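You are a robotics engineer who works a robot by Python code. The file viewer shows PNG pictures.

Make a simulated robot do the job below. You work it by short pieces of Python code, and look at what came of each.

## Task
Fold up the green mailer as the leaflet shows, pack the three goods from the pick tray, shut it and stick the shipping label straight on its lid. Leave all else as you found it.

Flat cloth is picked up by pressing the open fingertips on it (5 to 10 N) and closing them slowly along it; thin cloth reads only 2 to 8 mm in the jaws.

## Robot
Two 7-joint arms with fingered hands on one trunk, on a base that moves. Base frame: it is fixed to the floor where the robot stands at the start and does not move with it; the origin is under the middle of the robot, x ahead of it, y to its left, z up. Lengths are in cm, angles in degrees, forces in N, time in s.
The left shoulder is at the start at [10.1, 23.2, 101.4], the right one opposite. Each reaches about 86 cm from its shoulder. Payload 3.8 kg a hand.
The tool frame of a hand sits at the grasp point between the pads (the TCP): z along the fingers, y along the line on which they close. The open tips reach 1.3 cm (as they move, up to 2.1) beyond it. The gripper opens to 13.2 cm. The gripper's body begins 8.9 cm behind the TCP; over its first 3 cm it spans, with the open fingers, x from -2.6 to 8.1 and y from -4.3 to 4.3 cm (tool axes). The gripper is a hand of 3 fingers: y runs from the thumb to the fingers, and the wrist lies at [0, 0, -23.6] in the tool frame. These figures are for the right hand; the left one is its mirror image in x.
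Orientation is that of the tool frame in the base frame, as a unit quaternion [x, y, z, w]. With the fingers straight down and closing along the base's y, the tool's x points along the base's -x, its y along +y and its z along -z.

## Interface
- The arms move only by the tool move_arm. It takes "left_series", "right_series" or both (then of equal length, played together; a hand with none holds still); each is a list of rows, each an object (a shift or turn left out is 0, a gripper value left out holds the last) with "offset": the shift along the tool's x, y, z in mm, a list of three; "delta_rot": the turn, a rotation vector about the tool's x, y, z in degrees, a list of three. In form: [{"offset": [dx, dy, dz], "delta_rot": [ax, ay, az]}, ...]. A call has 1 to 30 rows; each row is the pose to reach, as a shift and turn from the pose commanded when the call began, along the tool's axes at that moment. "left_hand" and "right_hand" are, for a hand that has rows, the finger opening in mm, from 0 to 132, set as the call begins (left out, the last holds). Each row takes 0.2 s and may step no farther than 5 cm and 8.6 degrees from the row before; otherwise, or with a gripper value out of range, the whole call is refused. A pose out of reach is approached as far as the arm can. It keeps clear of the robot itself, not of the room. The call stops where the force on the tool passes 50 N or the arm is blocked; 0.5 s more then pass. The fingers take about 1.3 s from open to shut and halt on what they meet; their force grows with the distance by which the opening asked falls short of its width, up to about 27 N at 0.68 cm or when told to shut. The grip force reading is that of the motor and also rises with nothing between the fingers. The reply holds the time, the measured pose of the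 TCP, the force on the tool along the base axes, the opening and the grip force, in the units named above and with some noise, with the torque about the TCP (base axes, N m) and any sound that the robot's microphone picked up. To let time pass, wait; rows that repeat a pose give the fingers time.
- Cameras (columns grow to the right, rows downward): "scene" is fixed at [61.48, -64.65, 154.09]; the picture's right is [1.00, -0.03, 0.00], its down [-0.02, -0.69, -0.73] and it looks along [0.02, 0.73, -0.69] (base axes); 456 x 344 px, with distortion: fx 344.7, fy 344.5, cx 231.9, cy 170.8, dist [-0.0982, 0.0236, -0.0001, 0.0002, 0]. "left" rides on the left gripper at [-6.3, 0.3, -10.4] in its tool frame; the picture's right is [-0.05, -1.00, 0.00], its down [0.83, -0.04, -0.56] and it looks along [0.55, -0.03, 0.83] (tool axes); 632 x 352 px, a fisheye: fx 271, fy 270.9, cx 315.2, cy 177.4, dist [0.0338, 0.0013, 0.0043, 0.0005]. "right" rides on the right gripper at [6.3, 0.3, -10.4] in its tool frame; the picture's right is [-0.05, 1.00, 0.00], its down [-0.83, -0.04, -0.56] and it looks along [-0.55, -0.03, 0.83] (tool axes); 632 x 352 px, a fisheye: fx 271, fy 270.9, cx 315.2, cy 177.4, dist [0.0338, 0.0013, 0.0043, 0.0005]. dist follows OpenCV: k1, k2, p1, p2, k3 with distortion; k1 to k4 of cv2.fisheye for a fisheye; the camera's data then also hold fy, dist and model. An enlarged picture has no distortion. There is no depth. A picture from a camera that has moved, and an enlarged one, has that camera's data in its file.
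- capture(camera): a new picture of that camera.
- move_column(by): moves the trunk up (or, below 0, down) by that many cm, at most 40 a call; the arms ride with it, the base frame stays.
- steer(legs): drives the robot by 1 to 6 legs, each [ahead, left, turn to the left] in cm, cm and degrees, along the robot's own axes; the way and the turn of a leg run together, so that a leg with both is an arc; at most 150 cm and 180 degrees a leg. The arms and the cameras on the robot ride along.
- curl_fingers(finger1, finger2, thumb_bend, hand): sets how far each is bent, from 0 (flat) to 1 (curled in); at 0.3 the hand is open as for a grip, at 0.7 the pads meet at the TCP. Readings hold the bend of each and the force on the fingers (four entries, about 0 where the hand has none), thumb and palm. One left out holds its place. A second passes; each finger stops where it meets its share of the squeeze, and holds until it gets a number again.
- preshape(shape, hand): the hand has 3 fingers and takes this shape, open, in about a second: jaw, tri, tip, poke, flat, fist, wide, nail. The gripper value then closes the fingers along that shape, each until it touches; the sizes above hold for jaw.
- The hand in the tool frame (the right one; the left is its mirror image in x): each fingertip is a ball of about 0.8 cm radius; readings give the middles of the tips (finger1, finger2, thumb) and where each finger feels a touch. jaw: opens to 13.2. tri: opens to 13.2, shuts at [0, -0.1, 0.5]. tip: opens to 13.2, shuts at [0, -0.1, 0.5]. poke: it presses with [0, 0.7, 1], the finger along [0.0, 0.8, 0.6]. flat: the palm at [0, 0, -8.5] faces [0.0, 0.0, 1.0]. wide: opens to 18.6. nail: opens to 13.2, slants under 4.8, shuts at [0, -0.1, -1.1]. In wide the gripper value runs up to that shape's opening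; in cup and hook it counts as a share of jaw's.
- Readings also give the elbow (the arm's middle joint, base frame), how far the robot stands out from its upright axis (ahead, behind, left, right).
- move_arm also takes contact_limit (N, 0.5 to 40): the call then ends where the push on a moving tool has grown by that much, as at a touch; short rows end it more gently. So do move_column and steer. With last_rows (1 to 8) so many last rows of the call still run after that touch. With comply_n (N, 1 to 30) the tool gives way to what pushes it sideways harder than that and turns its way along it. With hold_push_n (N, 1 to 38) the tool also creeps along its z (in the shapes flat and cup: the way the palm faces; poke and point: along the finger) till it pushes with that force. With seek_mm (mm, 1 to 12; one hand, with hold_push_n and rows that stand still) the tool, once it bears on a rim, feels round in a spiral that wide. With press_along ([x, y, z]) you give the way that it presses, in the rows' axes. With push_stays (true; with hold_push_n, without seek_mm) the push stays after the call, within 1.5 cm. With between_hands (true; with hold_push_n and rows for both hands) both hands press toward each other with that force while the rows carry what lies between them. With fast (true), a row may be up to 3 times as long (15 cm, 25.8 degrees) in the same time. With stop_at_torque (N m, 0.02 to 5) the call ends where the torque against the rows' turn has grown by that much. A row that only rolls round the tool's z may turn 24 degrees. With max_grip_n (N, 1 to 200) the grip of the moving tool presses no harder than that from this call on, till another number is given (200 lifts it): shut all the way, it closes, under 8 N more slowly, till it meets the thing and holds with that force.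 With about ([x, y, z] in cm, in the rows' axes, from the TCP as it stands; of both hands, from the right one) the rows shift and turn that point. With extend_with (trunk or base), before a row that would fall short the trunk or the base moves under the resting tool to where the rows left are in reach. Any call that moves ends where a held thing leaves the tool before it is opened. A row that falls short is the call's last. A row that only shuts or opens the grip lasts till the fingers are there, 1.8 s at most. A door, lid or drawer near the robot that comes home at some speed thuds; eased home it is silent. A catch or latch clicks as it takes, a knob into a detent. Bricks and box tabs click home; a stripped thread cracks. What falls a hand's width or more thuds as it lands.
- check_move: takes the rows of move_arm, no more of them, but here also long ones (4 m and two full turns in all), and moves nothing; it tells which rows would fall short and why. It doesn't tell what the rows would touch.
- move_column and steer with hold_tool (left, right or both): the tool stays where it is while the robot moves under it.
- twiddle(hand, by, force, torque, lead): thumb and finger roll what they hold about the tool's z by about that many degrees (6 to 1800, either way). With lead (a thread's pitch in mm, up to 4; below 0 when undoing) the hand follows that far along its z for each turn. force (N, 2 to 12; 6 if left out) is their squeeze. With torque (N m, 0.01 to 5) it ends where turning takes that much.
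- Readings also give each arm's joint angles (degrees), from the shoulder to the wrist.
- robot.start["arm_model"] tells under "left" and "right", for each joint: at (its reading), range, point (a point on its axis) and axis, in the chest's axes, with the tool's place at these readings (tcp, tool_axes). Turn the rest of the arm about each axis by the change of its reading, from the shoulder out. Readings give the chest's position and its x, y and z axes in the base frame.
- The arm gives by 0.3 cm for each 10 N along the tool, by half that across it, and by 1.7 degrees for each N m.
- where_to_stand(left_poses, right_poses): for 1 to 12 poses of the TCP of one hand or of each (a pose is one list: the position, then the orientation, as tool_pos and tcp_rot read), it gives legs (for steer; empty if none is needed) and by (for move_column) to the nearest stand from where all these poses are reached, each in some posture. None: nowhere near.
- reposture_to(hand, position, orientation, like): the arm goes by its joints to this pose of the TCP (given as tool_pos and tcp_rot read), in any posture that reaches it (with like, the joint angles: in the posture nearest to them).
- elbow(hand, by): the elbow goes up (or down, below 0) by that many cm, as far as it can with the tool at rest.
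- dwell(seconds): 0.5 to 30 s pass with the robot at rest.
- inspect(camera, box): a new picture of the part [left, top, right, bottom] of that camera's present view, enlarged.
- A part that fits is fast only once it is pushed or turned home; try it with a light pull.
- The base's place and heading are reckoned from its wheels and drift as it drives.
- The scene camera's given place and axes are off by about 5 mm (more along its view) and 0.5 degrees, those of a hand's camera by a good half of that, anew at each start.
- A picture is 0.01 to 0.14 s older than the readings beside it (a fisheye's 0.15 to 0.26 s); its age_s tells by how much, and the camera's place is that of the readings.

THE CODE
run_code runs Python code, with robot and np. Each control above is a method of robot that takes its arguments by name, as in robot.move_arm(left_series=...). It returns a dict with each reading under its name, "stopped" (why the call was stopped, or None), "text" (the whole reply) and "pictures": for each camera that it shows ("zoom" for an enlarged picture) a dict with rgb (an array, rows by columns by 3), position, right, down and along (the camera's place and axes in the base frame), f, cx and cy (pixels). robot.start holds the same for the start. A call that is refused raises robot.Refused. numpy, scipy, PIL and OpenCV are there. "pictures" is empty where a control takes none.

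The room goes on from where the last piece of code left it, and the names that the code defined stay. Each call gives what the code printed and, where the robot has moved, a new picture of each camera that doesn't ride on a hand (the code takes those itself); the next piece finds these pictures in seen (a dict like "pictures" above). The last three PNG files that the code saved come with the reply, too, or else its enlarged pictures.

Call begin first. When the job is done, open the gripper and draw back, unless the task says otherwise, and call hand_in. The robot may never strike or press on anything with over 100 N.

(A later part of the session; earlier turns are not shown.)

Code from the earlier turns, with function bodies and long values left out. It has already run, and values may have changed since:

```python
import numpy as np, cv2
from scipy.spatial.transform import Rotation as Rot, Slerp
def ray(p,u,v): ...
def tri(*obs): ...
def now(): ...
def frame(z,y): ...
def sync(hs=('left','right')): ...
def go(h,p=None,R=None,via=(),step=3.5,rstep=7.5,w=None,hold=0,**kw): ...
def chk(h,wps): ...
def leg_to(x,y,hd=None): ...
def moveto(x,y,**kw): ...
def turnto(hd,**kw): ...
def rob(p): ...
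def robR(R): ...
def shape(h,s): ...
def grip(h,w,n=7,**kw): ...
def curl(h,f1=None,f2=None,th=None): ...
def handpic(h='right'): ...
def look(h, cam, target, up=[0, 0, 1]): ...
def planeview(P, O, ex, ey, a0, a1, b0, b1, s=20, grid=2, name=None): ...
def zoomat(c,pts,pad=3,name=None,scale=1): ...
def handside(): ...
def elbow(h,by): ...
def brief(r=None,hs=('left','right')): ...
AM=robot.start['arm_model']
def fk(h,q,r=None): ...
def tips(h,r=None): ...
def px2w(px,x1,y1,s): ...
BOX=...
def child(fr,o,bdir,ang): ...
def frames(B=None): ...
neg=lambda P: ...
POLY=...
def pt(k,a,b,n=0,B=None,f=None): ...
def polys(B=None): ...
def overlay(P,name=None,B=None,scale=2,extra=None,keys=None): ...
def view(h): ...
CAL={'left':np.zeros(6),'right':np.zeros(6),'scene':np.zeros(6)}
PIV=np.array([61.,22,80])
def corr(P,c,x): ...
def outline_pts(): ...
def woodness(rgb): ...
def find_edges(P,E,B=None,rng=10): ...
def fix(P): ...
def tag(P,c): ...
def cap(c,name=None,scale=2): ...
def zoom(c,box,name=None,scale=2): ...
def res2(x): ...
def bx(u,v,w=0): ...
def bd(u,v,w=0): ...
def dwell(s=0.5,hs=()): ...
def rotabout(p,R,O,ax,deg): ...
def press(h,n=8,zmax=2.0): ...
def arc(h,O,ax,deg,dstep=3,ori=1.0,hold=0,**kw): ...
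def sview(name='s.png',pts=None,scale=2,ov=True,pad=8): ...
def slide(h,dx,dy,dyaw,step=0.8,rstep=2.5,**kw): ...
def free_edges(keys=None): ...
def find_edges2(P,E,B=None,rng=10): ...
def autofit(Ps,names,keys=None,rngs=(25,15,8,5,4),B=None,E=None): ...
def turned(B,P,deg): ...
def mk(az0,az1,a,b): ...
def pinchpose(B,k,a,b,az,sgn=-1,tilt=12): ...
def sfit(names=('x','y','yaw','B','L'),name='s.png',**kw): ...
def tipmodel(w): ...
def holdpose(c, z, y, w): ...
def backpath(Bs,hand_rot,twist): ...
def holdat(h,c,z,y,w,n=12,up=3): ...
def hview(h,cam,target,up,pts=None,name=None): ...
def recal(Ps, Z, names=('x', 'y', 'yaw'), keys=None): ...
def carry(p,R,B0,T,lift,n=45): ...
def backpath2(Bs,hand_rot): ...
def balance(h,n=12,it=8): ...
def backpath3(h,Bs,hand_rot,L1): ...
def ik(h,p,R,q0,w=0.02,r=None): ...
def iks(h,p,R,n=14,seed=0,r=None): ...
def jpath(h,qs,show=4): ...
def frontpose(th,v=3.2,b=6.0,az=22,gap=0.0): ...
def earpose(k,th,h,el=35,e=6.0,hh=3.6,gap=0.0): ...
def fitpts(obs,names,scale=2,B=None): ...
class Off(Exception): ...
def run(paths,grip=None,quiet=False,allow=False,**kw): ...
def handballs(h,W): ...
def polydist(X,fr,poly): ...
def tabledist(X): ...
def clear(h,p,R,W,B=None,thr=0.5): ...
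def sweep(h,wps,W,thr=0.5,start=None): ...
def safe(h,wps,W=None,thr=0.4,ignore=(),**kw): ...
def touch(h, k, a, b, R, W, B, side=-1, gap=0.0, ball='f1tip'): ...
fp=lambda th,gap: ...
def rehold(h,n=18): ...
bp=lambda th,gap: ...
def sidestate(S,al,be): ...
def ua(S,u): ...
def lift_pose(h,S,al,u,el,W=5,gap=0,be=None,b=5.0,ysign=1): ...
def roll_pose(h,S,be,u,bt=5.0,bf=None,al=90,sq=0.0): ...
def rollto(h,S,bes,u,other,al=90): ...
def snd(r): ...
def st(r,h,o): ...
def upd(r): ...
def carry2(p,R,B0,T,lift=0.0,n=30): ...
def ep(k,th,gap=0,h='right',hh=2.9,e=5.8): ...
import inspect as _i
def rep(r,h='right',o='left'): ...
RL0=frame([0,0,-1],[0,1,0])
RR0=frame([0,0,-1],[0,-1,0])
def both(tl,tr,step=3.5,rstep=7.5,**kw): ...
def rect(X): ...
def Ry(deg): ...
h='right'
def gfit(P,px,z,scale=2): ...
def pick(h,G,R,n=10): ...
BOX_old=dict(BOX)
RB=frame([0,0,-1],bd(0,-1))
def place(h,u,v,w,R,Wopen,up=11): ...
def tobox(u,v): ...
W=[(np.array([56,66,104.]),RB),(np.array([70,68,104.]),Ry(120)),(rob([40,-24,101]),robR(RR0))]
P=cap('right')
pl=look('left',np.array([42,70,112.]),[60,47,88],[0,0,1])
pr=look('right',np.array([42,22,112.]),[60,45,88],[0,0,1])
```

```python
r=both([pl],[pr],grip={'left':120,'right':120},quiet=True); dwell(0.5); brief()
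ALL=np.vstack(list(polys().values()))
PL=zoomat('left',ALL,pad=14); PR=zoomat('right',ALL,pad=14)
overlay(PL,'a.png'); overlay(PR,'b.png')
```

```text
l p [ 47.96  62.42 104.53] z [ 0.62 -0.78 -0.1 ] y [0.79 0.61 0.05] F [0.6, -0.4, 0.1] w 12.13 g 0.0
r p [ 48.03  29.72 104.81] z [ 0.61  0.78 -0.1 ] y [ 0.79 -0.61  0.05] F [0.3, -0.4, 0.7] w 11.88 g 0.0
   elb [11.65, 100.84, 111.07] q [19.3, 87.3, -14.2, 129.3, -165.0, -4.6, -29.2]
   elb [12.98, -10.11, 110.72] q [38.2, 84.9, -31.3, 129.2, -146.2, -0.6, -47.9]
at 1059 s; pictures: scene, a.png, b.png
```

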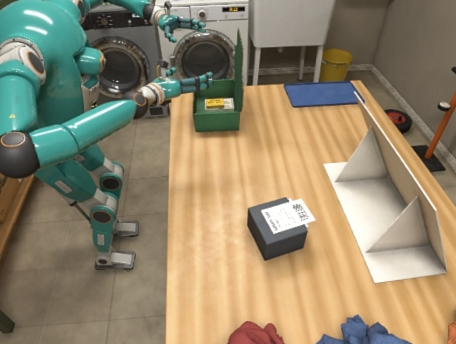

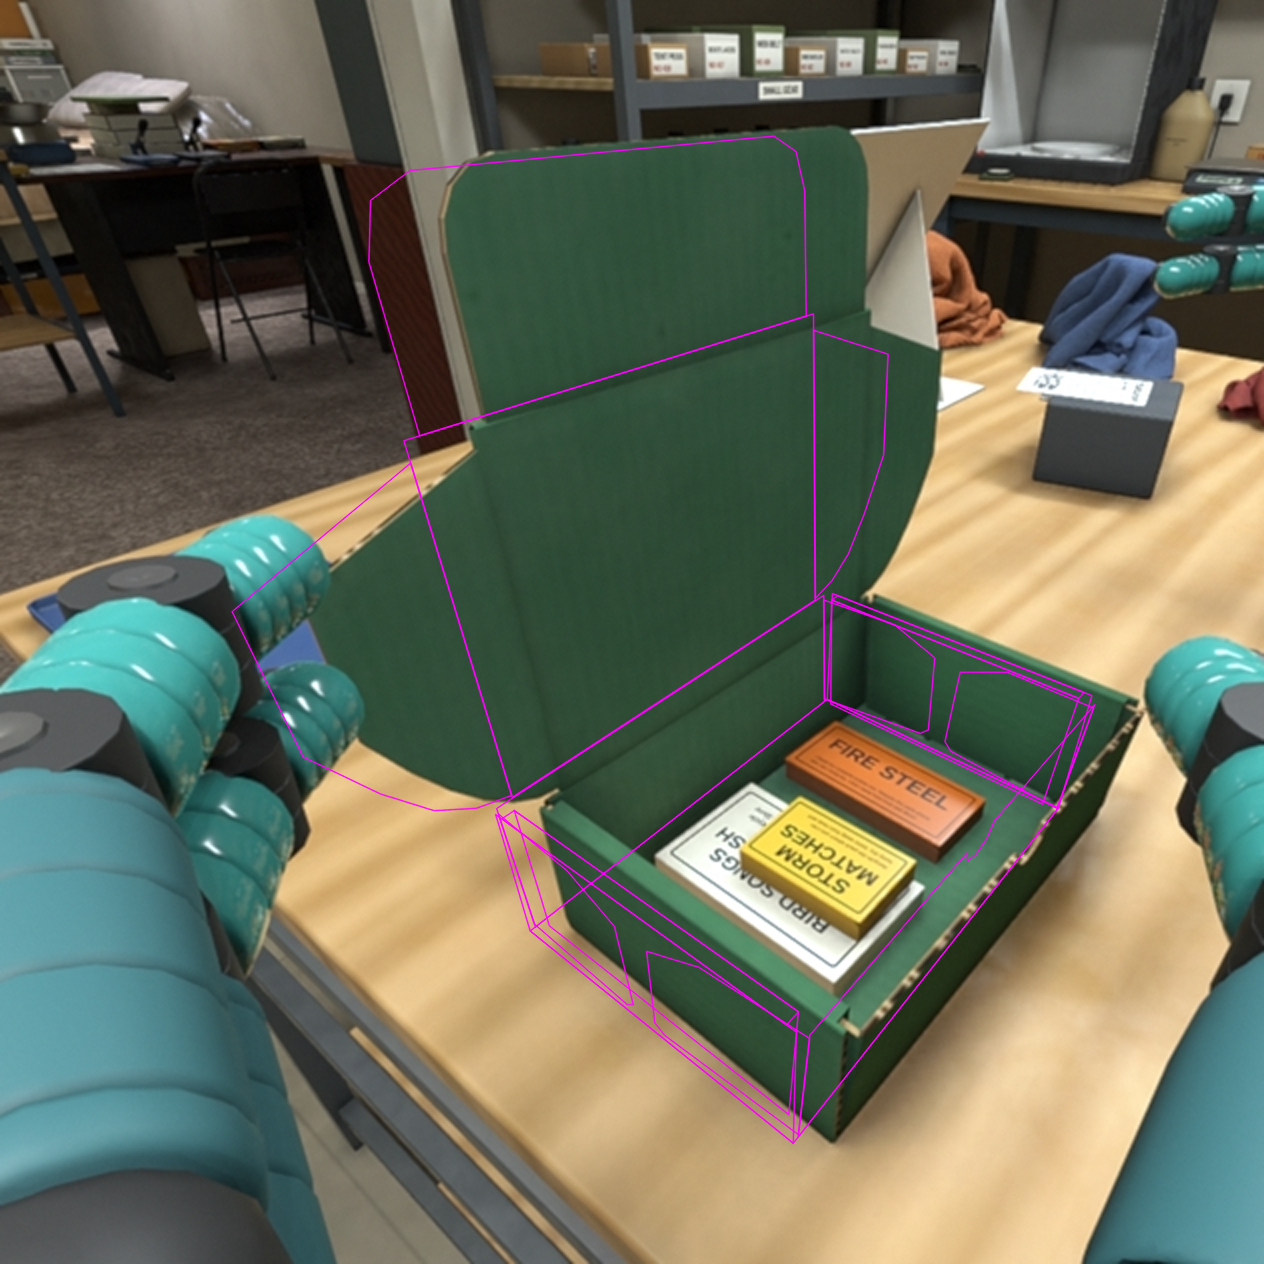

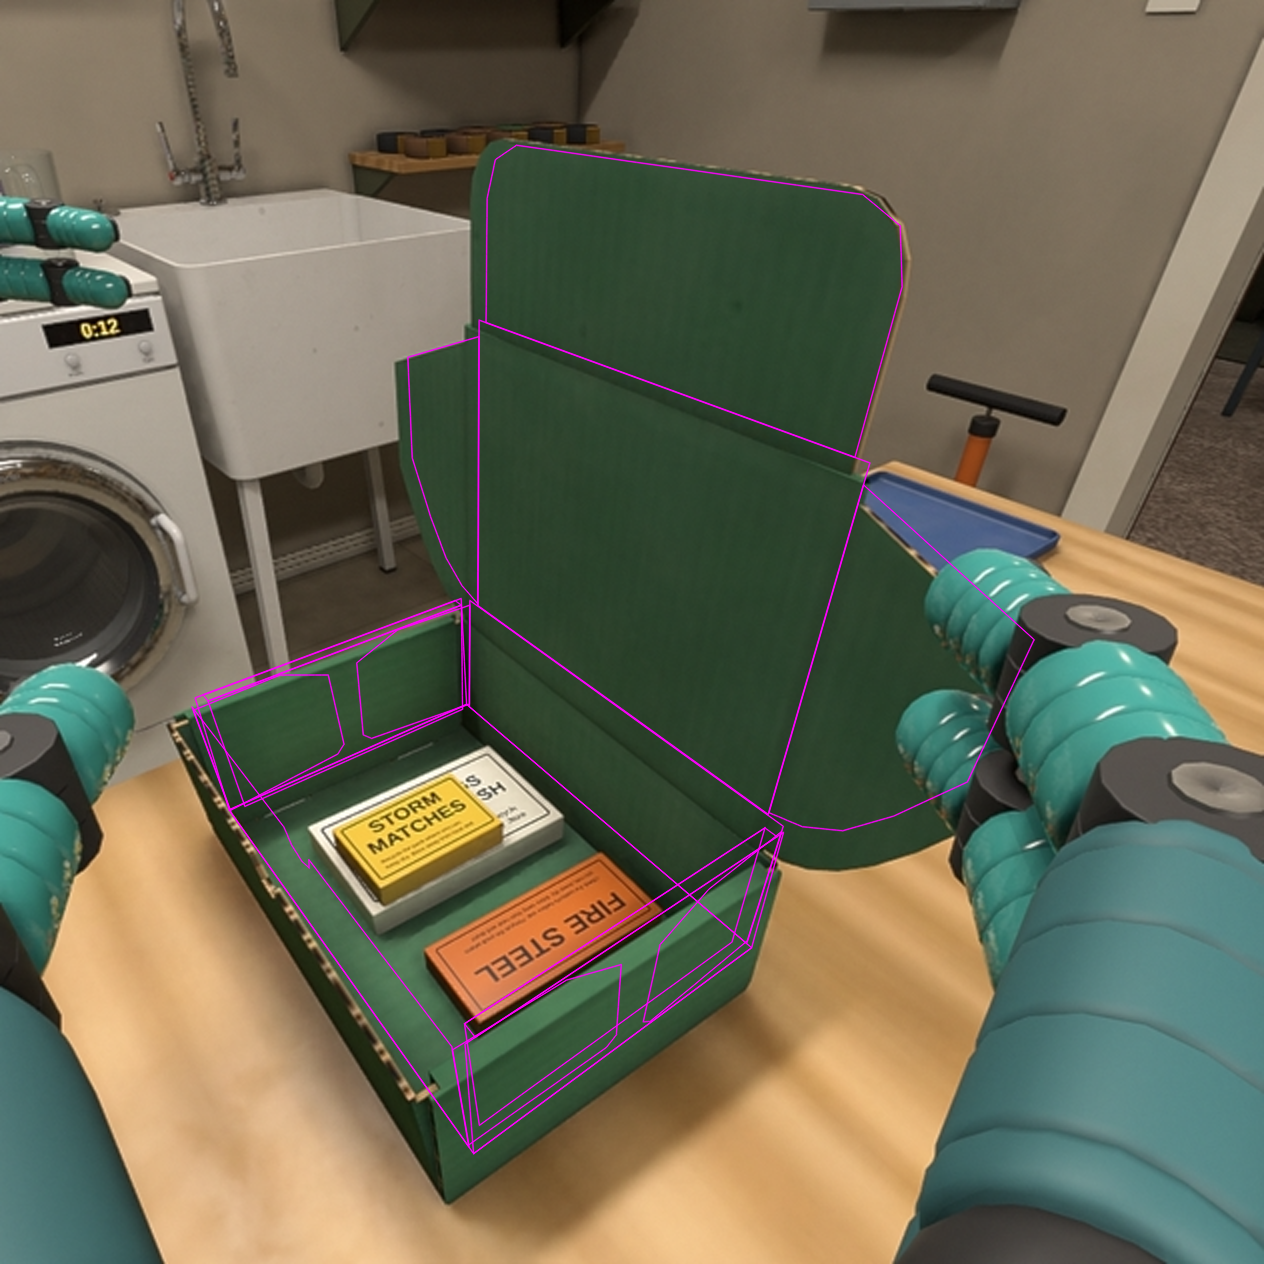

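```python
print(POLY['SR'])
fitpts([(PL,[('F',11.3,7.35,857,1032),('F',-11.3,7.35,1138,704),('L',-10.5,14.8,471,427),('L',10.5,14.8,870,311),('DL',-11.75,6.5,939,350),('base',7.78,-11.6,834,1141)]),
        (PR,[('F',-11.3,7.35,416,1098),('F',11.3,7.35,173,722),('L',10.5,14.8,866,480),('L',-10.5,14.8,466,325),('DR',11.75,6.5,395,363),('base',7.78,11.6,447,1203)])],['x','y','yaw','F','B','L'])
Z=zoomat('scene',ALL,pad=10)
Bs=dict(BOX); Bs.update(x=BOX_old['x'],y=BOX_old['y'],yaw=BOX_old['yaw'])
autofit([Z],['x','y','yaw'],B=Bs,rngs=(8,5,4))
def setcal(Bs):
    dyaw=BOX['yaw']-Bs['yaw']; Q=Rot.from_euler('z',dyaw,degrees=True); c=CAL['scene']
    Rn=Q*Rot.from_rotvec(np.radians(c[:3])); t=Q.apply(PIV+c[3:]-[Bs['x'],Bs['y'],80])+[BOX['x'],BOX['y'],80]-PIV
    CAL['scene']=np.r_[np.degrees(Rn.as_rotvec()),t]; print('scene cal',CAL['scene'])
print(CAL['scene']); setcal(Bs)
overlay(PL,'a.png'); overlay(PR,'b.png'); Z=sview('c.png')
```

```text
[(-7.78, 0), (-7.78, 7.57), (7.78, 7.57), (7.78, 0)]
{'x': 56.48, 'y': 45.21, 'yaw': -182.24, 'F': 87.43, 'B': 89.0, 'L': -0.99} res [0.11 0.27 0.43 0.22 0.34 0.09 0.16 0.19 0.46 0.32 0.3  0.05]
{'x': 59.09, 'y': 45.03, 'yaw': -180.88} [54] rms 0.111
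[-0.22  0.14 -2.98 -1.    0.15  0.19]
scene cal [-0.22  0.14 -4.33 -4.15  0.31  0.19]
at 1059 s; pictures: a.png, b.png, c.png
```

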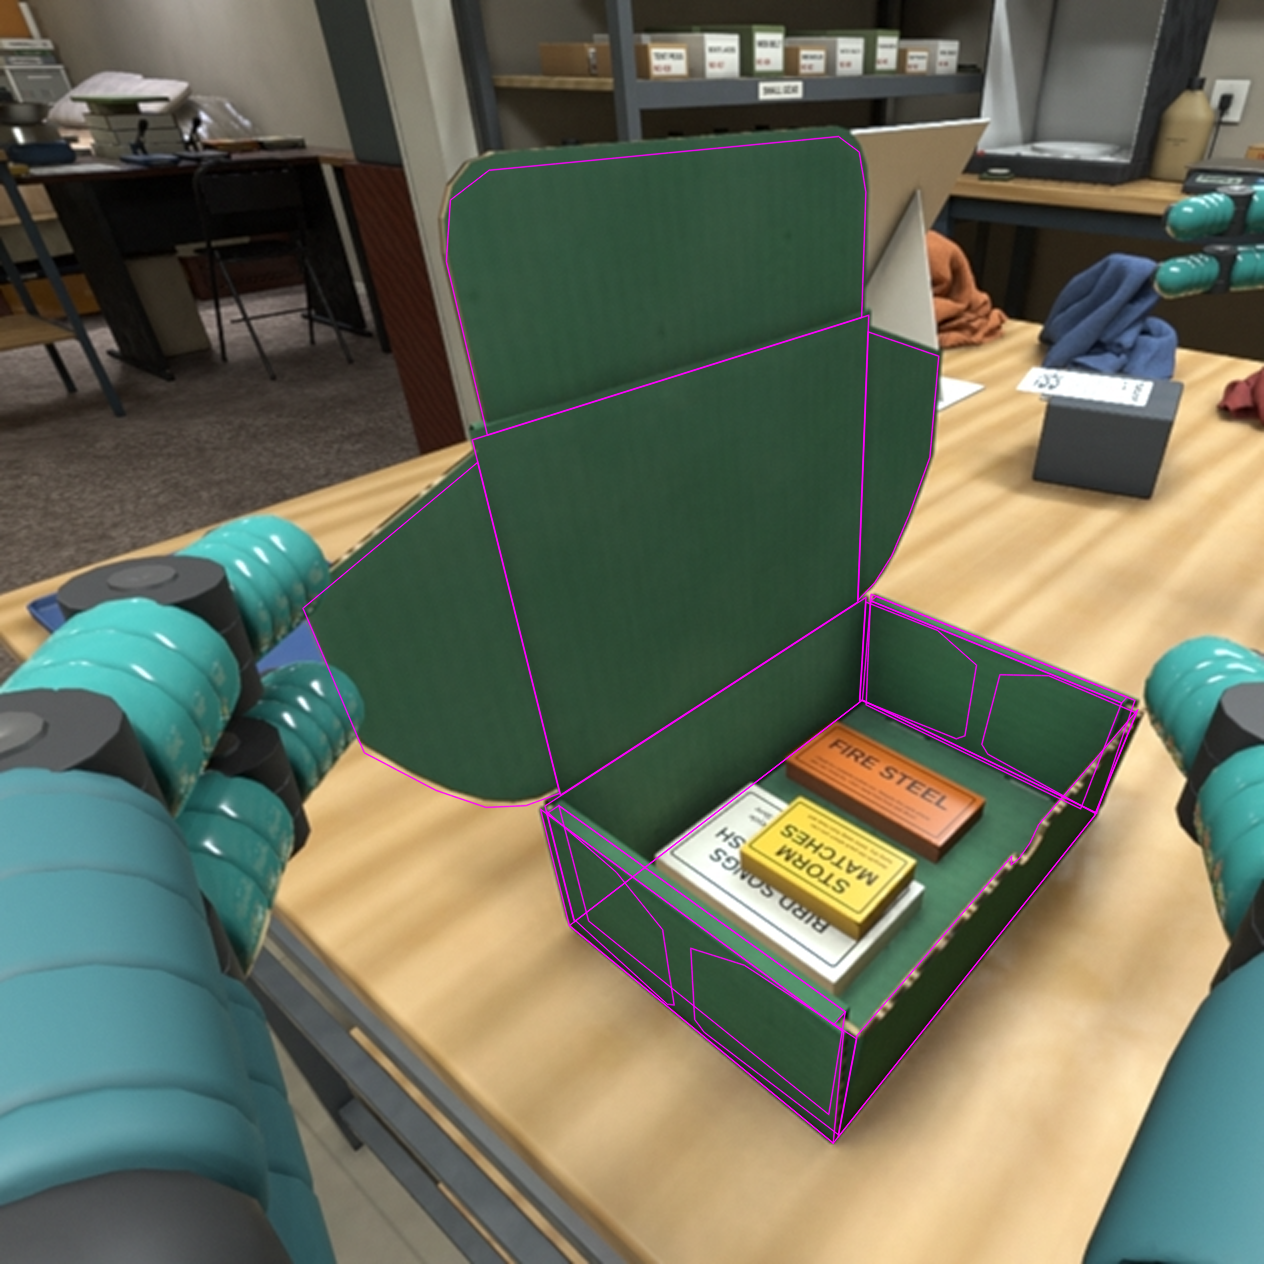

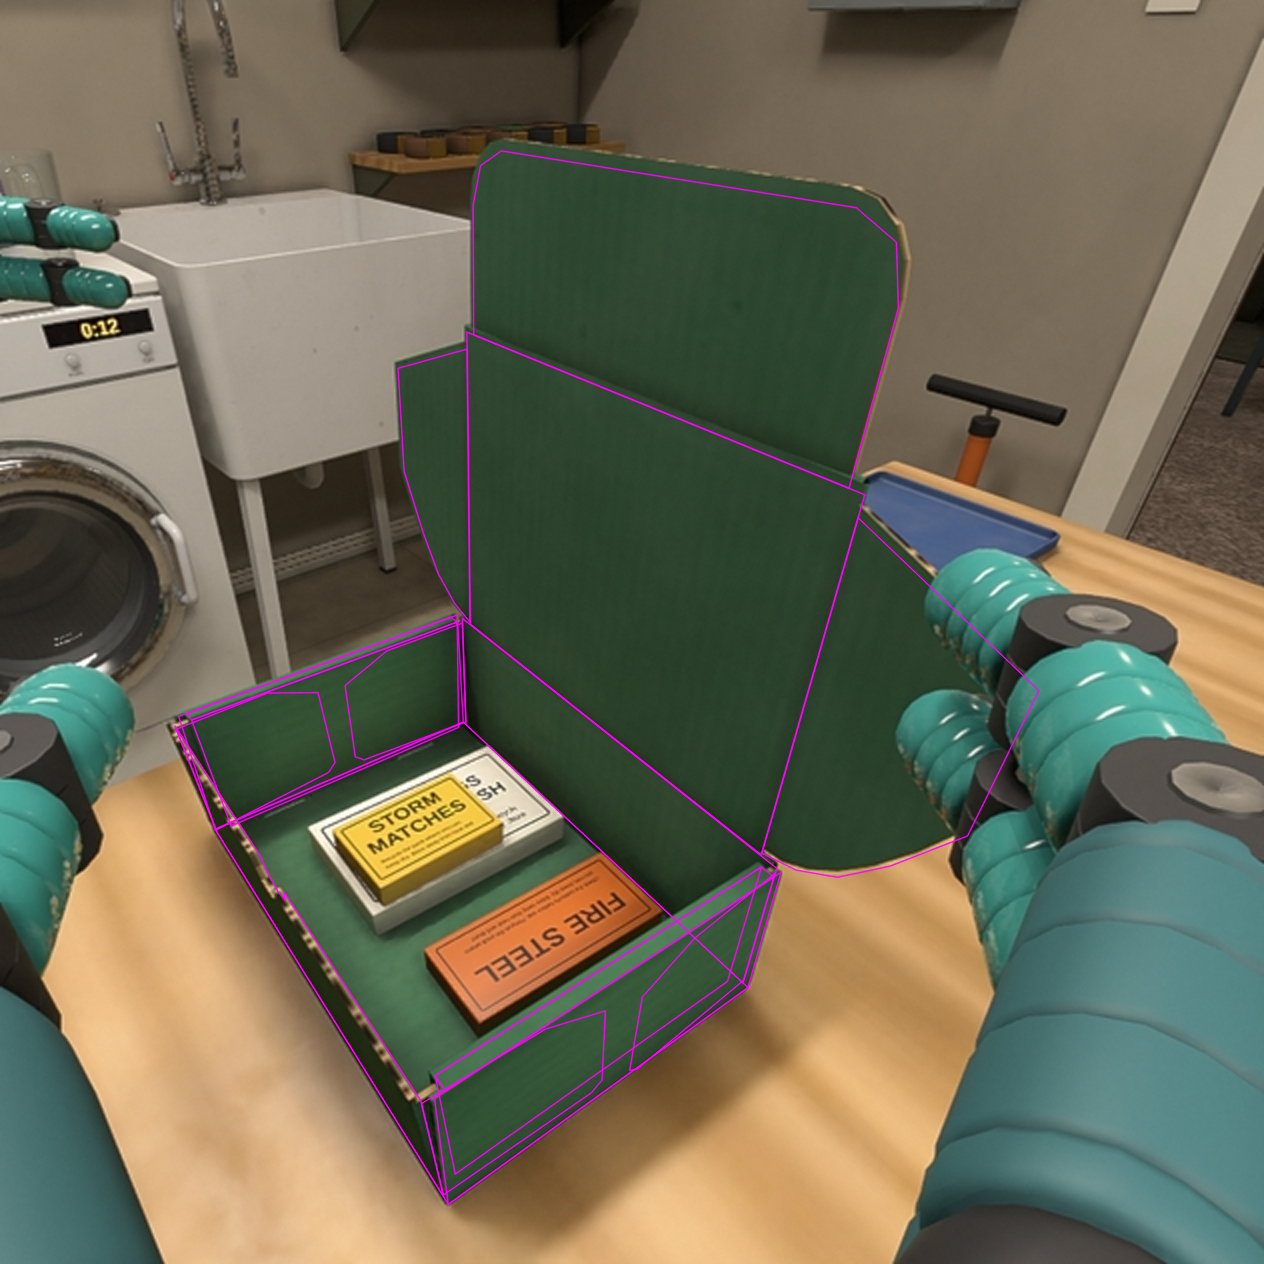

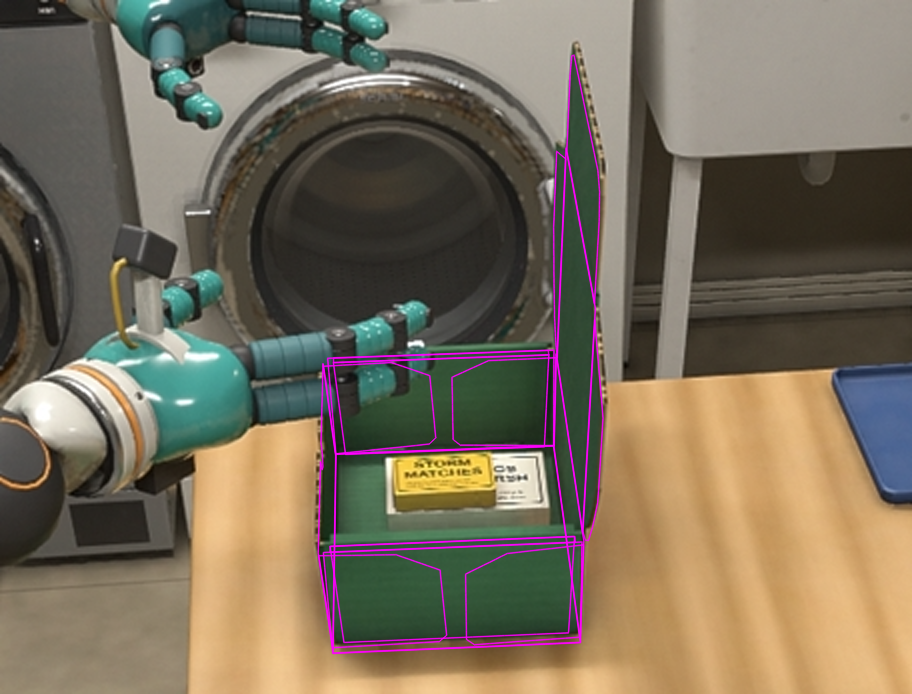

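```python
def inbox(X): d=np.array(X)-bx(0,0,0); return np.array([d@bd(1,0),d@bd(0,1),d[2]]).round(2)
def s2(q): return ((q[0]+0.5)/2-0.5,(q[1]+0.5)/2-0.5)
def t2(A,a,B_,b):
    X,e=tri((A,*s2(a)),(B_,*s2(b))); return X,e
for n,a,b in [('lidtopR',(471,427),(466,325)),('lidtopL',(870,311),(866,480)),('frontR',(857,1032),(173,722)),('frontL',(1138,704),(416,1098)),('backR',(546,797),(456,617)),('backL',(868,598),(772,860)),('sideR front inner',(849,1006),(207,706)),('sideL front inner',(1117,702),(433,1072))]:
    X,e=t2(PL,a,PR,b); print(n,inbox(X),e)
f=frames()
def onplane(P,q,fr):
    o,d=ray(P,*s2(q)); X=o+d*((fr[0]-o)@fr[3])/(d@fr[3]); return np.array([(X-fr[0])@fr[1],(X-fr[0])@fr[2]]).round(2)
print('tuck top',onplane(PL,(650,141),f['L']),onplane(PR,(690,163),f['L']))
print('DR',[onplane(PL,q,f['L']) for q in [(474,449),(330,569),(360,744),(450,793),(510,801),(540,799)]])
print('DL',[onplane(PR,q,f['L']) for q in [(863,507),(935,570),(949,835),(880,863),(830,870),(790,864)]])
```

```text
lidtopR [ -8.39 -10.44  22.62] [0.04, 0.04]
lidtopL [-8.36 10.45 22.59] [0.13, 0.13]
frontR [  8.12 -11.31   7.55] [0.0, 0.0]
frontL [ 8.15 11.29  7.62] [0.08, 0.08]
backR [ -7.63 -11.22   7.84] [0.19, 0.19]
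backL [-7.72 11.1   7.66] [0.15, 0.15]
sideR front inner [  6.98 -10.86   7.91] [0.48, 0.48]
sideL front inner [ 7.3  10.85  7.58] [0.07, 0.07]
tuck top [-1.88 21.92] [ 1.88 22.01]
DR [array([-10.51,  14.5 ]), array([-15.9 ,  12.53]), array([-17.01,   6.75]), array([-14.8 ,   3.09]), array([-12.68,   1.19]), array([-11.42,   0.4 ])]
DL [array([10.58, 14.44]), array([13.25, 13.6 ]), array([16.53,  6.04]), array([14.92,  3.39]), array([13.37,  1.66]), array([11.81,  0.61])]
at 1059 s; pictures: none, as the robot has not moved
```

```python
src=_i.getsource(frames).replace("(0,7.5),(0,1),B['L']","(0,7.68),(0,1),B['L']").replace("(0,14.8)","(0,14.92)").replace("(0,7.57)","(0,7.68)")
exec(src)
POLY['L']=[(-10.5,0),(-10.5,14.92),(10.5,14.92),(10.5,0)]
POLY['F']=[(a,b+0.2 if b>0 else b) for a,b in POLY['F']]
for s in 'LR': POLY['S'+s]=[(-7.78,0),(-7.78,7.68),(7.78,7.68),(7.78,0)]
POLY['T']=[(-9.95,0),(-9.95,4.9),(-9.4,6.3),(-8.0,6.86),(8,6.86),(9.4,6.3),(9.95,4.9),(9.95,0)]
POLY['DL']=[(-0.1,0),(-0.42,1.1),(-1.0,2.2),(-2.9,4.3),(-6.5,6.5),(-11.9,6.5),(-14.3,0)]; POLY['DR']=[(-a,b) for a,b in POLY['DL']]
print(POLY['B'])
BOX.update(B=89.5,L=-1.5,F=87.3)
f=frames(); print(inbox(pt('L',10.5,14.92)),inbox(pt('T',0,6.86)), f['T'][1],f['T'][3])
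def twist_pose(T,L=None,bt=12.7,af=4.6,v=8.5,yawd=0,h='right'):
    B={**BOX,'T':T,'L':BOX['L'] if L is None else L}; f=frames(B)
    th=pt('L',v,bt,0.96,f=f); fc=pt('T',v,af,-0.96,f=f); nout=-f['T'][3]
    z=bd(0,-1); best=None
    for sg in(1,-1):
        m=fc.copy()
        for i in range(8):
            y=(m-th)/np.linalg.norm(m-th); x=np.cross(y,z); m=fc+sg*1.2*x
        if (m-fc)@nout>=0: best=m
    m=best; d=np.linalg.norm(m-th); y=(m-th)/d; R=frame(z,y)
    return (th+m)/2-R.apply([0,-0.05,0.45]),R,d-1.7,B
for T in (0,20,40,60,80,100,110):
    p,R,W,B=twist_pose(T); print(T,p.round(1),R.apply([0,1,0]).round(2),round(W,2),clear('right',p,R,W,B=B,thr=0.5))
t=np.radians(15); RH=frame(bd(0,np.sin(t),-np.cos(t)),bd(1,0)); PH=pt('F',-5,4.9)-RH.apply([0,-0.05,0.45])
print(PH,clear('left',PH,RH,3.0,thr=1.0))
```

```text
[(-11.3, 0), (-11.3, 7.45), (11.3, 7.45), (11.3, 0)]
[-8.37 10.5  22.59] [-8.61  0.   29.45] [-0.04 -1.   -0.  ] [-1.    0.04  0.03]
0 [ 65.1  35.9 103.6] [ 0.46 -0.02  0.89] 5.28 {'L': (0.0, 'thtip'), 'T': (0.0, 'f1tip'), 'DL': (-0.0, 'th2')}
20 [ 64.3  35.9 103.8] [ 0.25 -0.01  0.97] 5.07 {'L': (-0.0, 'thtip'), 'T': (0.0, 'f1tip'), 'DL': (-0.1, 'th2')}
40 [ 63.5  36.  103.7] [ 0.03 -0.    1.  ] 4.67 {'L': (-0.1, 'th1'), 'T': (-0.0, 'f1tip'), 'DL': (-0.3, 'th2')}
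60 [ 62.9  36.  103.4] [-0.2   0.01  0.98] 4.1 {'L': (-0.4, 'th1'), 'T': (-0.0, 'f1tip'), 'DL': (-0.9, 'th2')}
80 [ 62.3  36.  102.8] [-0.43  0.02  0.9 ] 3.39 {'L': (-0.6, 'th1'), 'T': (0.0, 'f1tip'), 'DL': (-1.2, 'th2')}
100 [ 62.1  36.  102.2] [-0.64  0.03  0.77] 2.56 {'L': (-0.9, 'th1'), 'T': (0.0, 'f1tip'), 'DL': (-1.1, 'th2')}
110 [ 62.   36.  101.8] [-0.74  0.03  0.67] 2.12 {'L': (-1.1, 'th1'), 'T': (-0.0, 'f1tip'), 'DL': (-1.0, 'th2')}
[48.23 40.64 85.43] {}
at 1059 s; pictures: none, as the robot has not moved
```

```python
def twist_pose(T,psi,el,L=None,bt=12.7,af=4.6,v=8.5,vf=8.5,h='right'):
    B={**BOX,'T':T,'L':BOX['L'] if L is None else L}; f=frames(B)
    th=pt('L',v,bt,0.96,f=f); fc=pt('T',vf,af,-0.96,f=f); nout=-f['T'][3]
    ps,e=np.radians(psi),np.radians(el)
    z0=bd(-np.sin(ps)*np.cos(e),-np.cos(ps)*np.cos(e),-np.sin(e)); best=None
    for sg in(1,-1):
        m=fc.copy()
        for i in range(8):
            y=(m-th)/np.linalg.norm(m-th); z=z0-y*(z0@y); z/=np.linalg.norm(z); x=np.cross(y,z); m=fc+sg*1.2*x
        if best is None or (m-fc)@nout>best[0]: best=((m-fc)@nout,m,z)
    _,m,z=best; d=np.linalg.norm(m-th); y=(m-th)/d; R=frame(z,y)
    return (th+m)/2-R.apply([0,-0.05,0.45]),R,d-1.7,B
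def linkclear(h,p,R,W,B,skip=('thtip','f1tip','f2tip'),keys=None):
    H,nm=handballs(h,W); X=R.apply(H[:,:3])+p; f=frames(B); out=(9,None,None)
    first={'th0':0,'f10':0,'f20':0}; m=np.ones(len(nm),bool)
    for i,n in enumerate(nm):
        if n in skip: m[i]=False
        if n in first:
            if first[n]==0: m[i]=False
            first[n]+=1
    for k in (keys or POLY):
        d=polydist(X,f[k],POLY[k])-H[:,3]-0.08; d[~m]=9; i=int(np.argmin(d))
        if d[i]<out[0]: out=(round(float(d[i]),2),k,nm[i])
    return out
for T in (0,30,60,85,108):
    for psi in (0,15,30,45):
        row=[]
        for dv in (0,1.5):
            for el in (0,-20,20):
                p,R,W,B=twist_pose(T,psi,el,v=8.6,vf=8.6-dv); row.append(linkclear('right',p,R,W,B,keys=('L','T','DL')))
        print(T,psi,row)
```

```text
0 0 [(-0.02, 'DL', 'th2'), (-1.16, 'DL', 'th2'), (0.14, 'T', 'f10'), (-0.24, 'DL', 'th2'), (-1.06, 'DL', 'th2'), (0.23, 'T', 'f10')]
0 15 [(0.08, 'T', 'f10'), (0.24, 'L', 'th0'), (-0.08, 'T', 'f10'), (0.15, 'T', 'f10'), (0.11, 'L', 'th0'), (-0.15, 'T', 'f11')]
0 30 [(-0.15, 'T', 'f10'), (0.01, 'T', 'f10'), (-0.31, 'T', 'f11'), (-0.4, 'T', 'f11'), (-0.09, 'T', 'f11'), (-0.63, 'T', 'f11')]
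0 45 [(-0.44, 'T', 'f11'), (-0.23, 'T', 'f10'), (-0.62, 'T', 'f11'), (-0.92, 'T', 'f11'), (-0.71, 'T', 'f11'), (-1.07, 'T', 'f11')]
30 0 [(-0.18, 'DL', 'th2'), (-0.58, 'DL', 'th2'), (0.05, 'L', 'th0'), (-0.24, 'DL', 'th2'), (-0.6, 'DL', 'th2'), (0.01, 'L', 'th0')]
30 15 [(0.22, 'T', 'f10'), (0.26, 'L', 'th0'), (0.18, 'T', 'f10'), (0.31, 'L', 'th0'), (0.26, 'L', 'th0'), (0.3, 'T', 'f10')]
30 30 [(-0.01, 'T', 'f10'), (0.04, 'T', 'f10'), (-0.05, 'T', 'f10'), (-0.06, 'T', 'f11'), (-0.03, 'T', 'f11'), (-0.08, 'T', 'f11')]
30 45 [(-0.25, 'T', 'f11'), (-0.18, 'T', 'f11'), (-0.32, 'T', 'f11'), (-0.53, 'T', 'f11'), (-0.54, 'T', 'f11'), (-0.53, 'T', 'f11')]
60 0 [(-0.86, 'DL', 'th2'), (-0.52, 'DL', 'th2'), (-1.19, 'DL', 'th2'), (-0.53, 'DL', 'th2'), (-0.14, 'DL', 'th2'), (-0.86, 'DL', 'th2')]
60 15 [(0.07, 'L', 'th0'), (0.15, 'L', 'th0'), (-0.02, 'DL', 'th1'), (0.16, 'L', 'th0'), (0.27, 'L', 'th0'), (0.06, 'L', 'th0')]
60 30 [(0.19, 'T', 'f10'), (0.16, 'T', 'f10'), (0.24, 'T', 'f10'), (0.34, 'T', 'f10'), (0.25, 'T', 'f11'), (0.33, 'L', 'th0')]
60 45 [(0.0, 'T', 'f10'), (-0.02, 'T', 'f10'), (0.03, 'T', 'f10'), (-0.0, 'T', 'f11'), (-0.15, 'T', 'f11'), (0.16, 'T', 'f11')]
85 0 [(-1.16, 'DL', 'th2'), (-1.1, 'DL', 'th2'), (-0.98, 'DL', 'th1'), (-0.87, 'DL', 'th2'), (-0.19, 'DL', 'th2'), (-1.13, 'DL', 'th1')]
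85 15 [(-0.9, 'DL', 'th2'), (-0.37, 'DL', 'th2'), (-1.14, 'DL', 'th1'), (-0.08, 'DL', 'th2'), (0.13, 'L', 'th0'), (-0.7, 'DL', 'th2')]
85 30 [(-0.12, 'DL', 'th2'), (0.06, 'L', 'th0'), (-0.67, 'DL', 'th2'), (0.15, 'L', 'th0'), (0.26, 'L', 'th0'), (-0.01, 'DL', 'th1')]
85 45 [(0.15, 'L', 'th0'), (0.14, 'T', 'f10'), (0.05, 'L', 'th0'), (0.29, 'L', 'th0'), (0.26, 'T', 'f11'), (0.17, 'L', 'th0')]
108 0 [(-1.09, 'DL', 'th2'), (-1.1, 'DL', 'th1'), (-0.88, 'L', 'th1'), (-1.08, 'DL', 'th2'), (-0.56, 'DL', 'th2'), (-1.07, 'DL', 'th1')]
108 15 [(-1.13, 'DL', 'th2'), (-1.12, 'DL', 'th1'), (-1.02, 'DL', 'th1'), (-0.74, 'DL', 'th2'), (-0.37, 'DL', 'th2'), (-1.16, 'DL', 'th2')]
108 30 [(-1.08, 'DL', 'th2'), (-1.11, 'DL', 'th1'), (-1.16, 'DL', 'th2'), (-0.48, 'DL', 'th2'), (-0.24, 'DL', 'th2'), (-0.92, 'DL', 'th2')]
108 45 [(-1.11, 'DL', 'th1'), (-1.16, 'DL', 'th2'), (-1.18, 'DL', 'th2'), (-0.29, 'DL', 'th2'), (-0.18, 'DL', 'th2'), (-0.64, 'DL', 'th2')]
at 1059 s; pictures: none, as the robot has not moved
```

```python
def tw(T,L=None):
    return twist_pose(T,np.interp(T,[0,30,60,85,110],[14,17,24,33,42]),np.interp(T,[0,60,110],[-5,-5,-15]),L=L,bt=np.interp(T,[0,50,110],[12.7,12.7,11.3]),v=8.6,vf=np.interp(T,[0,30,60],[8.2,7.6,7.1]))
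TS=[0,12,24,36,48,60,72,84,96,108]
for T in TS:
    p,R,W,B=tw(T); print(T,p.round(1),R.apply([0,0,1]).round(2),R.apply([0,1,0]).round(2),round(W,2),linkclear('right',p,R,W,B,keys=('L','T','DL')))
p0,R0,W0,_=tw(0)
# approach: roll back so that the board passes between the tips
Ra=Rot.from_rotvec(R0.apply([0,0,1])*np.radians(18))*R0
if Ra.apply([0,1,0])[0]<R0.apply([0,1,0])[0]: Ra=Rot.from_rotvec(R0.apply([0,0,1])*np.radians(-18))*R0
zz=R0.apply([0,0,1])
for s in (0,2,4,6,8,10,12): print(s,clear('right',p0+bd(0,s),Ra,W0,thr=1.5))
wpR=[(p0+bd(6,14),Ra),(p0+bd(0,11),Ra),(p0,Ra)]+[tw(T)[:2] for T in TS]
chk('right',wpR)
chk('left',[(PH+[-2,3,10],RH),(PH,RH)])
```

```text
0 [ 65.   35.9 103.7] [ 0.18  0.98 -0.11] [0.46 0.01 0.89] 5.29 (0.15, 'T', 'f10')
12 [ 64.5  36.  103.9] [ 0.23  0.97 -0.12] [0.33 0.04 0.94] 5.21 (0.19, 'T', 'f10')
24 [ 64.   36.2 103.9] [ 0.28  0.95 -0.13] [0.2  0.08 0.98] 5.06 (0.24, 'T', 'f10')
36 [ 63.5  36.3 103.9] [ 0.35  0.93 -0.12] [0.07 0.11 0.99] 4.86 (0.29, 'T', 'f10')
48 [ 63.   36.4 103.7] [ 0.42  0.9  -0.1 ] [-0.07  0.14  0.99] 4.6 (0.34, 'T', 'f10')
60 [ 62.6  36.5 103.3] [ 0.48  0.88 -0.05] [-0.2   0.17  0.96] 4.5 (0.37, 'L', 'th0')
72 [ 62.2  36.5 102.8] [0.54 0.84 0.04] [-0.32  0.17  0.93] 4.32 (0.37, 'L', 'th0')
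84 [ 61.9  36.4 102.2] [0.58 0.8  0.13] [-0.43  0.16  0.89] 4.04 (0.34, 'L', 'th0')
96 [ 61.7  36.4 101.6] [0.61 0.76 0.23] [-0.52  0.17  0.84] 3.67 (0.28, 'L', 'th0')
108 [ 61.6  36.4 101. ] [0.62 0.72 0.32] [-0.6   0.17  0.78] 3.2 (0.21, 'L', 'th0')
0 {'L': (0.9, 'thtip'), 'T': (1.1, 'f1tip')}
2 {'L': (0.9, 'thtip'), 'T': (1.1, 'f1tip'), 'DL': (0.9, 'thtip')}
4 {'DL': (0.9, 'thtip')}
6 {'DL': (1.0, 'thtip')}
8 {'DL': (1.2, 'thtip')}
10 {}
12 {}
right hand would fall short: row 13 (row 13: joint 5, 7 at its end (1 is at the shoulder); short by 0.4 cm and 3.0 degrees; another posture of the arm reaches the last pose; with extend_with the robot looks for a place from which the rows are in reach)
right fingertips at the last pose, as now bent (base frame): [[57.4, 38.8, 105.9], [58.6, 37.2, 107.2], [66.1, 35.6, 95.8]]
left hand would fall short: row 1 (row 1: joint 4 at its end (1 is at the shoulder); short by 16.4 cm and 122.0 degrees; another posture of the arm reaches the last pose; with extend_with the robot looks for a place from which the rows are in reach)
left fingertips at the last pose, as now bent (base frame): [[41.4, 41.9, 84.5], [41.3, 39.6, 85.1], [55.0, 40.3, 85.0]]
at 1059 s; pictures: scene
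```

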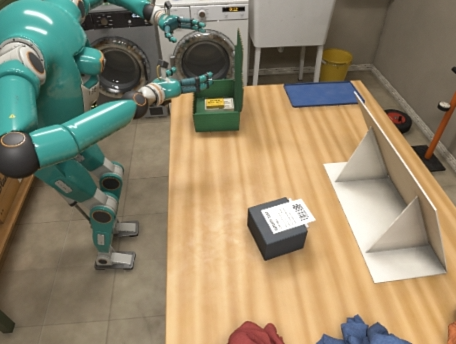

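```python
print(np.array(AM['right']['range']))
r0=now()
for T in (0,108):
    print('T',T); o=iks('right',*tw(T)[:2],n=12,r=r0)
wl=[(rob([42,20,101]),robR(RL0)),(PH+[-2,3,10],RH),(PH,RH)]
chk('left',wl); sweep('left',wl,3,1)
```

```text
[[ -66.  170.]
 [ -23.  147.]
 [-147.  147.]
 [   2.  144.]
 [-164.  164.]
 [-115.  115.]
 [-172.  172.]]
T 0
57 [ 84.  52. -66.  59.  -9.  56. 112.] elbow [ 32.   4. 110.]
57 [ 84.  52. -66.  59.  -9.  57. 113.] elbow [ 32.   4. 110.]
37 [ 69.  34. -13.  58. -63.  72. 135.] elbow [ 32.   9. 100.]
37 [ 69.  34. -13.  58. -63.  72. 135.] elbow [ 32.  10. 100.]
36 [ 68.  27.   1.  58. 102. -79. -42.] elbow [32. 12. 99.]
27 [ 108.   51. -120.   59. -137.  -63.  -93.] elbow [ 34.   8. 119.]
6 [  99.   54.  -97.   59. -158.  -58.  -83.] elbow [ 33.   5. 116.]
0 [  90.   -2.   78.   59.   27. -115.  -59.] elbow [ 35.  28. 104.]
T 108
53 [ 43.  36. -25.  91. -15.  19.  28.] elbow [21.  5. 91.]
53 [ 43.  37. -26.  91. -12.  19.  25.] elbow [21.  5. 91.]
53 [ 45.  39. -29.  91.  -1.  19.  17.] elbow [21.  4. 92.]
52 [ 47.  43. -34.  92.  14.  19.   4.] elbow [22.  3. 94.]
44 [ 39.  21.  -8.  91. -60.  30.  60.] elbow [19. 12. 87.]
39 [ 38.  16.  -2.  91. -70.  35.  65.] elbow [19. 14. 86.]
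31 [  39.    8.    7.   91.  100.  -43. -112.] elbow [18. 18. 85.]
0 [  57.  -23.   54.   92.   67.  -81. -117.] elbow [22. 35. 90.]
every row is in reach
left fingertips at the last pose, as now bent (base frame): [[41.4, 41.9, 84.5], [41.3, 39.6, 85.1], [55.0, 40.3, 85.0]]
sweep left {'F': (0.9, 'thtip', 55, 59)}
at 1059 s; pictures: scene
```

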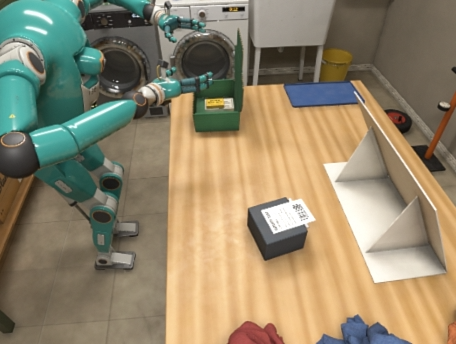

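```python
r=go('left',*wl[1],via=wl[:1],w=34,quiet=True)
r=go('left',PH,RH,step=1.5,quiet=True); rep(r,'left','right')
r=grip('left',0,n=7,max_grip_n=16,quiet=True); rep(r,'left','right'); print(r['left_fingertips'])
r=go('right',[50,12,106],None,w=53,quiet=True); brief()
P=cap('left'); overlay(P,'a.png')
```

```text
3.44 [0.0, 0.0, 0.0, 0.1, 0.1, 0.0] [-0.4, 0.2, 0.5] other [-0.9, 0.4, 0.6] None []
0.04 [8.2, 6.6, 0.0, 0.1, 14.3, 0.0] [-1.1, 0.2, -0.2] other [0.0, -0.6, -0.5] None []
[[-1.26, 0.59, 0.52], [1.2, 0.68, 0.58], [-0.01, -0.84, 0.25]]
l p [48.03 40.65 85.33] z [-0.01 -0.26 -0.97] y [-1.    0.04  0.  ] F [-0.3, -0.1, -0.8] w 0.04 g 16.0
r p [ 50.17  12.12 106.2 ] z [ 0.61  0.78 -0.1 ] y [ 0.79 -0.61  0.05] F [0.7, 1.1, -0.4] w 5.58 g 2.1
   elb [37.33, 74.84, 109.09] q [88.8, 35.0, -68.8, 89.9, -96.6, 75.4, 70.8]
   elb [8.89, -10.29, 120.98] q [34.8, 104.6, -40.3, 105.3, -149.0, -40.6, -35.9]
at 1072 s; pictures: scene, a.png
```

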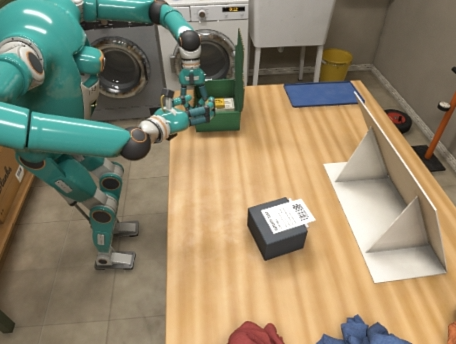

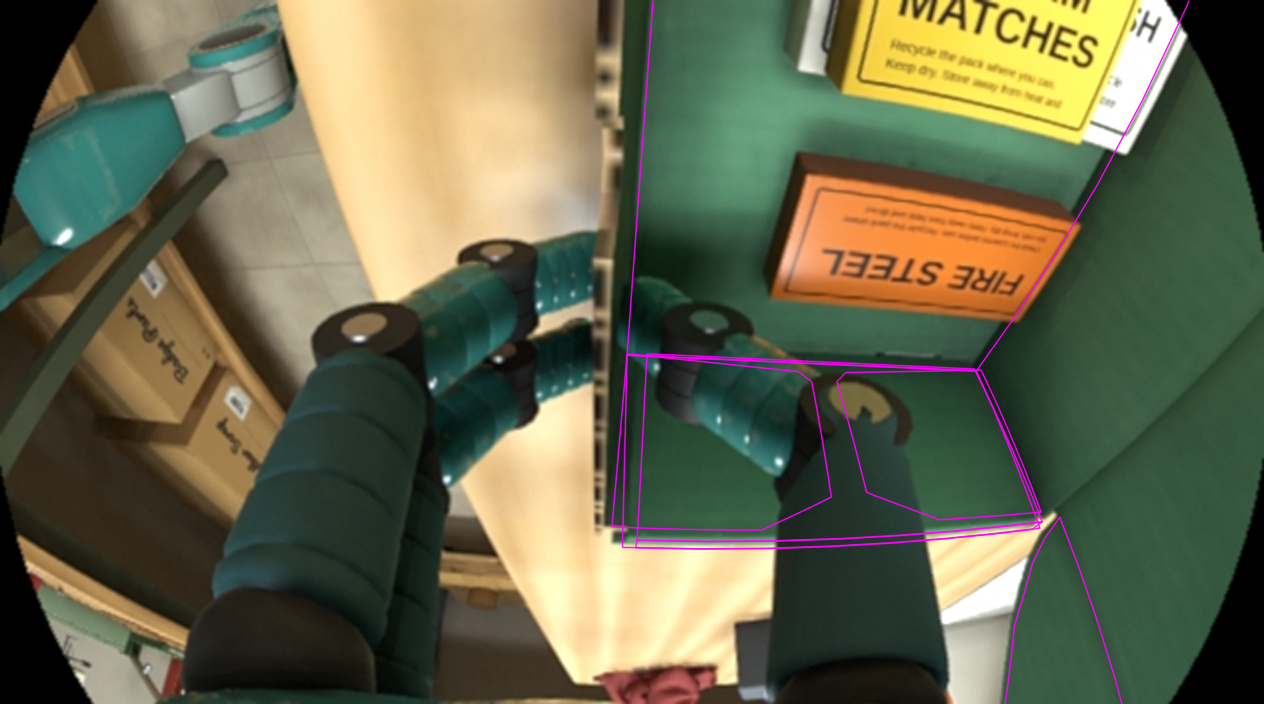

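```python
r0=now(); PA=np.array([58,13,107.])
q,e=ik('right',PA,Ra,[70,60,-50,70,-15,50,115],r=r0); print(q,e)
o=jpath('right',[q],show=5)
```

```text
[ 71.77  70.85 -51.98  51.85 -10.13  84.42 131.5 ] 0.0014224132112415845
[ 58.   4. 107.] z [ 0.9  0.5 -0.1] wrist [ 38.  -8. 109.] elb [ 10. -11. 119.]
[ 62.  -3. 105.] z [ 1.   0.2 -0.1] wrist [ 40.  -9. 109.] elb [ 11. -10. 117.]
[ 64.  -8. 101.] z [ 0.9  0.1 -0.3] wrist [ 42. -10. 108.] elb [ 13. -10. 116.]
[64. -9. 96.] z [ 0.9  0.1 -0.5] wrist [ 44. -11. 108.] elb [ 15. -10. 114.]
[64. -6. 93.] z [ 0.7  0.2 -0.6] wrist [ 46. -11. 108.] elb [ 17.  -9. 113.]
[62.  0. 93.] z [ 0.6  0.5 -0.7] wrist [ 48. -11. 109.] elb [ 19.  -8. 112.]
[61.  7. 97.] z [ 0.4  0.7 -0.5] wrist [ 51. -11. 109.] elb [ 21.  -6. 112.]
[ 59.  12. 104.] z [ 0.3  0.9 -0.2] wrist [ 53. -10. 109.] elb [ 23.  -5. 112.]
[ 58.  13. 107.] z [ 0.2  1.  -0.1] wrist [ 54. -10. 109.] elb [ 24.  -4. 112.]
at 1072 s; pictures: none, as the robot has not moved
```

```python
def repo(h,q):
    P_,Q_,_=fk(h,q); r=upd(robot.reposture_to(hand=h,position=[float(x) for x in P_],orientation=[float(x) for x in Q_.as_quat()],like=[float(x) for x in q])); sync([h]); brief(r,[h]); return r
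q0=np.array(now()['right_joint angles'])
q1=q0.copy(); q1[5]=0; q2=q1.copy(); q2[4]=-10; q2[6]=125; q3=q.copy()
o=jpath('right',[q1,q2,q3],show=12)
r=repo('right',q1)
r=repo('right',q2)
print(now()['left_force'],now()['left_finger forces'])
```

```text
[56. -1. 98.] z [ 0.9  0.2 -0.4] wrist [ 36.  -6. 109.] elb [  9. -10. 121.]
[56. -1. 98.] z [ 0.9  0.2 -0.4] wrist [ 36.  -6. 109.] elb [  9. -10. 121.]
[56. -1. 98.] z [ 0.9  0.2 -0.4] wrist [ 36.  -6. 109.] elb [  9. -10. 121.]
[56. -1. 98.] z [ 0.9  0.2 -0.4] wrist [ 36.  -6. 109.] elb [  9. -10. 121.]
[56. -1. 98.] z [ 0.9  0.2 -0.4] wrist [ 36.  -6. 109.] elb [  9. -10. 121.]
[56. -1. 98.] z [ 0.9  0.2 -0.4] wrist [ 36.  -6. 109.] elb [  9. -10. 121.]
[ 60.   3. 100.] z [ 0.7  0.6 -0.3] wrist [ 42. -10. 108.] elb [ 13. -10. 116.]
[ 59.  12. 106.] z [ 0.3  0.9 -0.1] wrist [ 52. -11. 109.] elb [ 23.  -6. 112.]
[ 58.  13. 107.] z [ 0.2  1.  -0.1] wrist [ 54. -10. 109.] elb [ 24.  -4. 112.]
r p [56.32 -0.76 98.53] z [ 0.87  0.23 -0.43] y [ 0.34 -0.92  0.21] F [-0.4, 0.4, 0.5] w 5.35 g 0.0
   elb [8.88, -10.07, 121.32] q [35.6, 104.6, -41.2, 105.3, -142.9, -0.2, -41.8]
r p [56.3  -0.74 98.52] z [ 0.87  0.23 -0.43] y [ 0.47 -0.17  0.86] F [0.6, 0.3, 0.7] w 5.35 g 0.0
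   elb [8.8, -10.39, 120.92] q [34.8, 104.6, -40.3, 105.6, 15.9, -0.4, 99.4]
[0.5, -0.1, -0.9] [7.8, 6.2, 0.0, 0.0, 14.1, 0.0]
at 1077 s; pictures: scene
```

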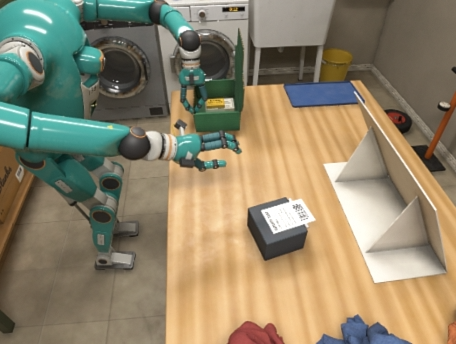

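```python
wpR=[(np.array([58,12,104.]),Ra),(p0+bd(0,12),Ra),(p0,Ra)]+[tw(T)[:2] for T in TS]
t=chk('right',wpR)
if 'every row' in t['text']:
    r=safe('right',wpR[:2],5.3,quiet=True); dwell(0.5); brief()
    P=cap('right'); overlay(P,'a.png'); Z=sview('b.png')
```

```text
every row is in reach
right fingertips at the last pose, as now bent (base frame): [[59.1, 38.1, 103.0], [60.3, 36.5, 104.4], [63.9, 36.0, 98.1]]
sweep right {}
l p [48.02 40.64 85.32] z [-0.01 -0.26 -0.97] y [-1.    0.04  0.  ] F [0.3, 0.3, -1.0] w 0.04 g 16.3
r p [ 64.3   24.02 103.59] z [ 0.18  0.98 -0.11] y [ 0.7  -0.05  0.71] F [-0.3, 0.3, 0.4] w 5.35 g 0.0
   elb [37.33, 74.84, 109.09] q [88.8, 35.0, -68.8, 89.9, -96.6, 75.4, 70.8]
   elb [30.22, 2.09, 110.23] q [80.8, 56.9, -62.9, 45.6, -8.5, 75.0, 127.9]
at 1081 s; pictures: scene, a.png, b.png
```

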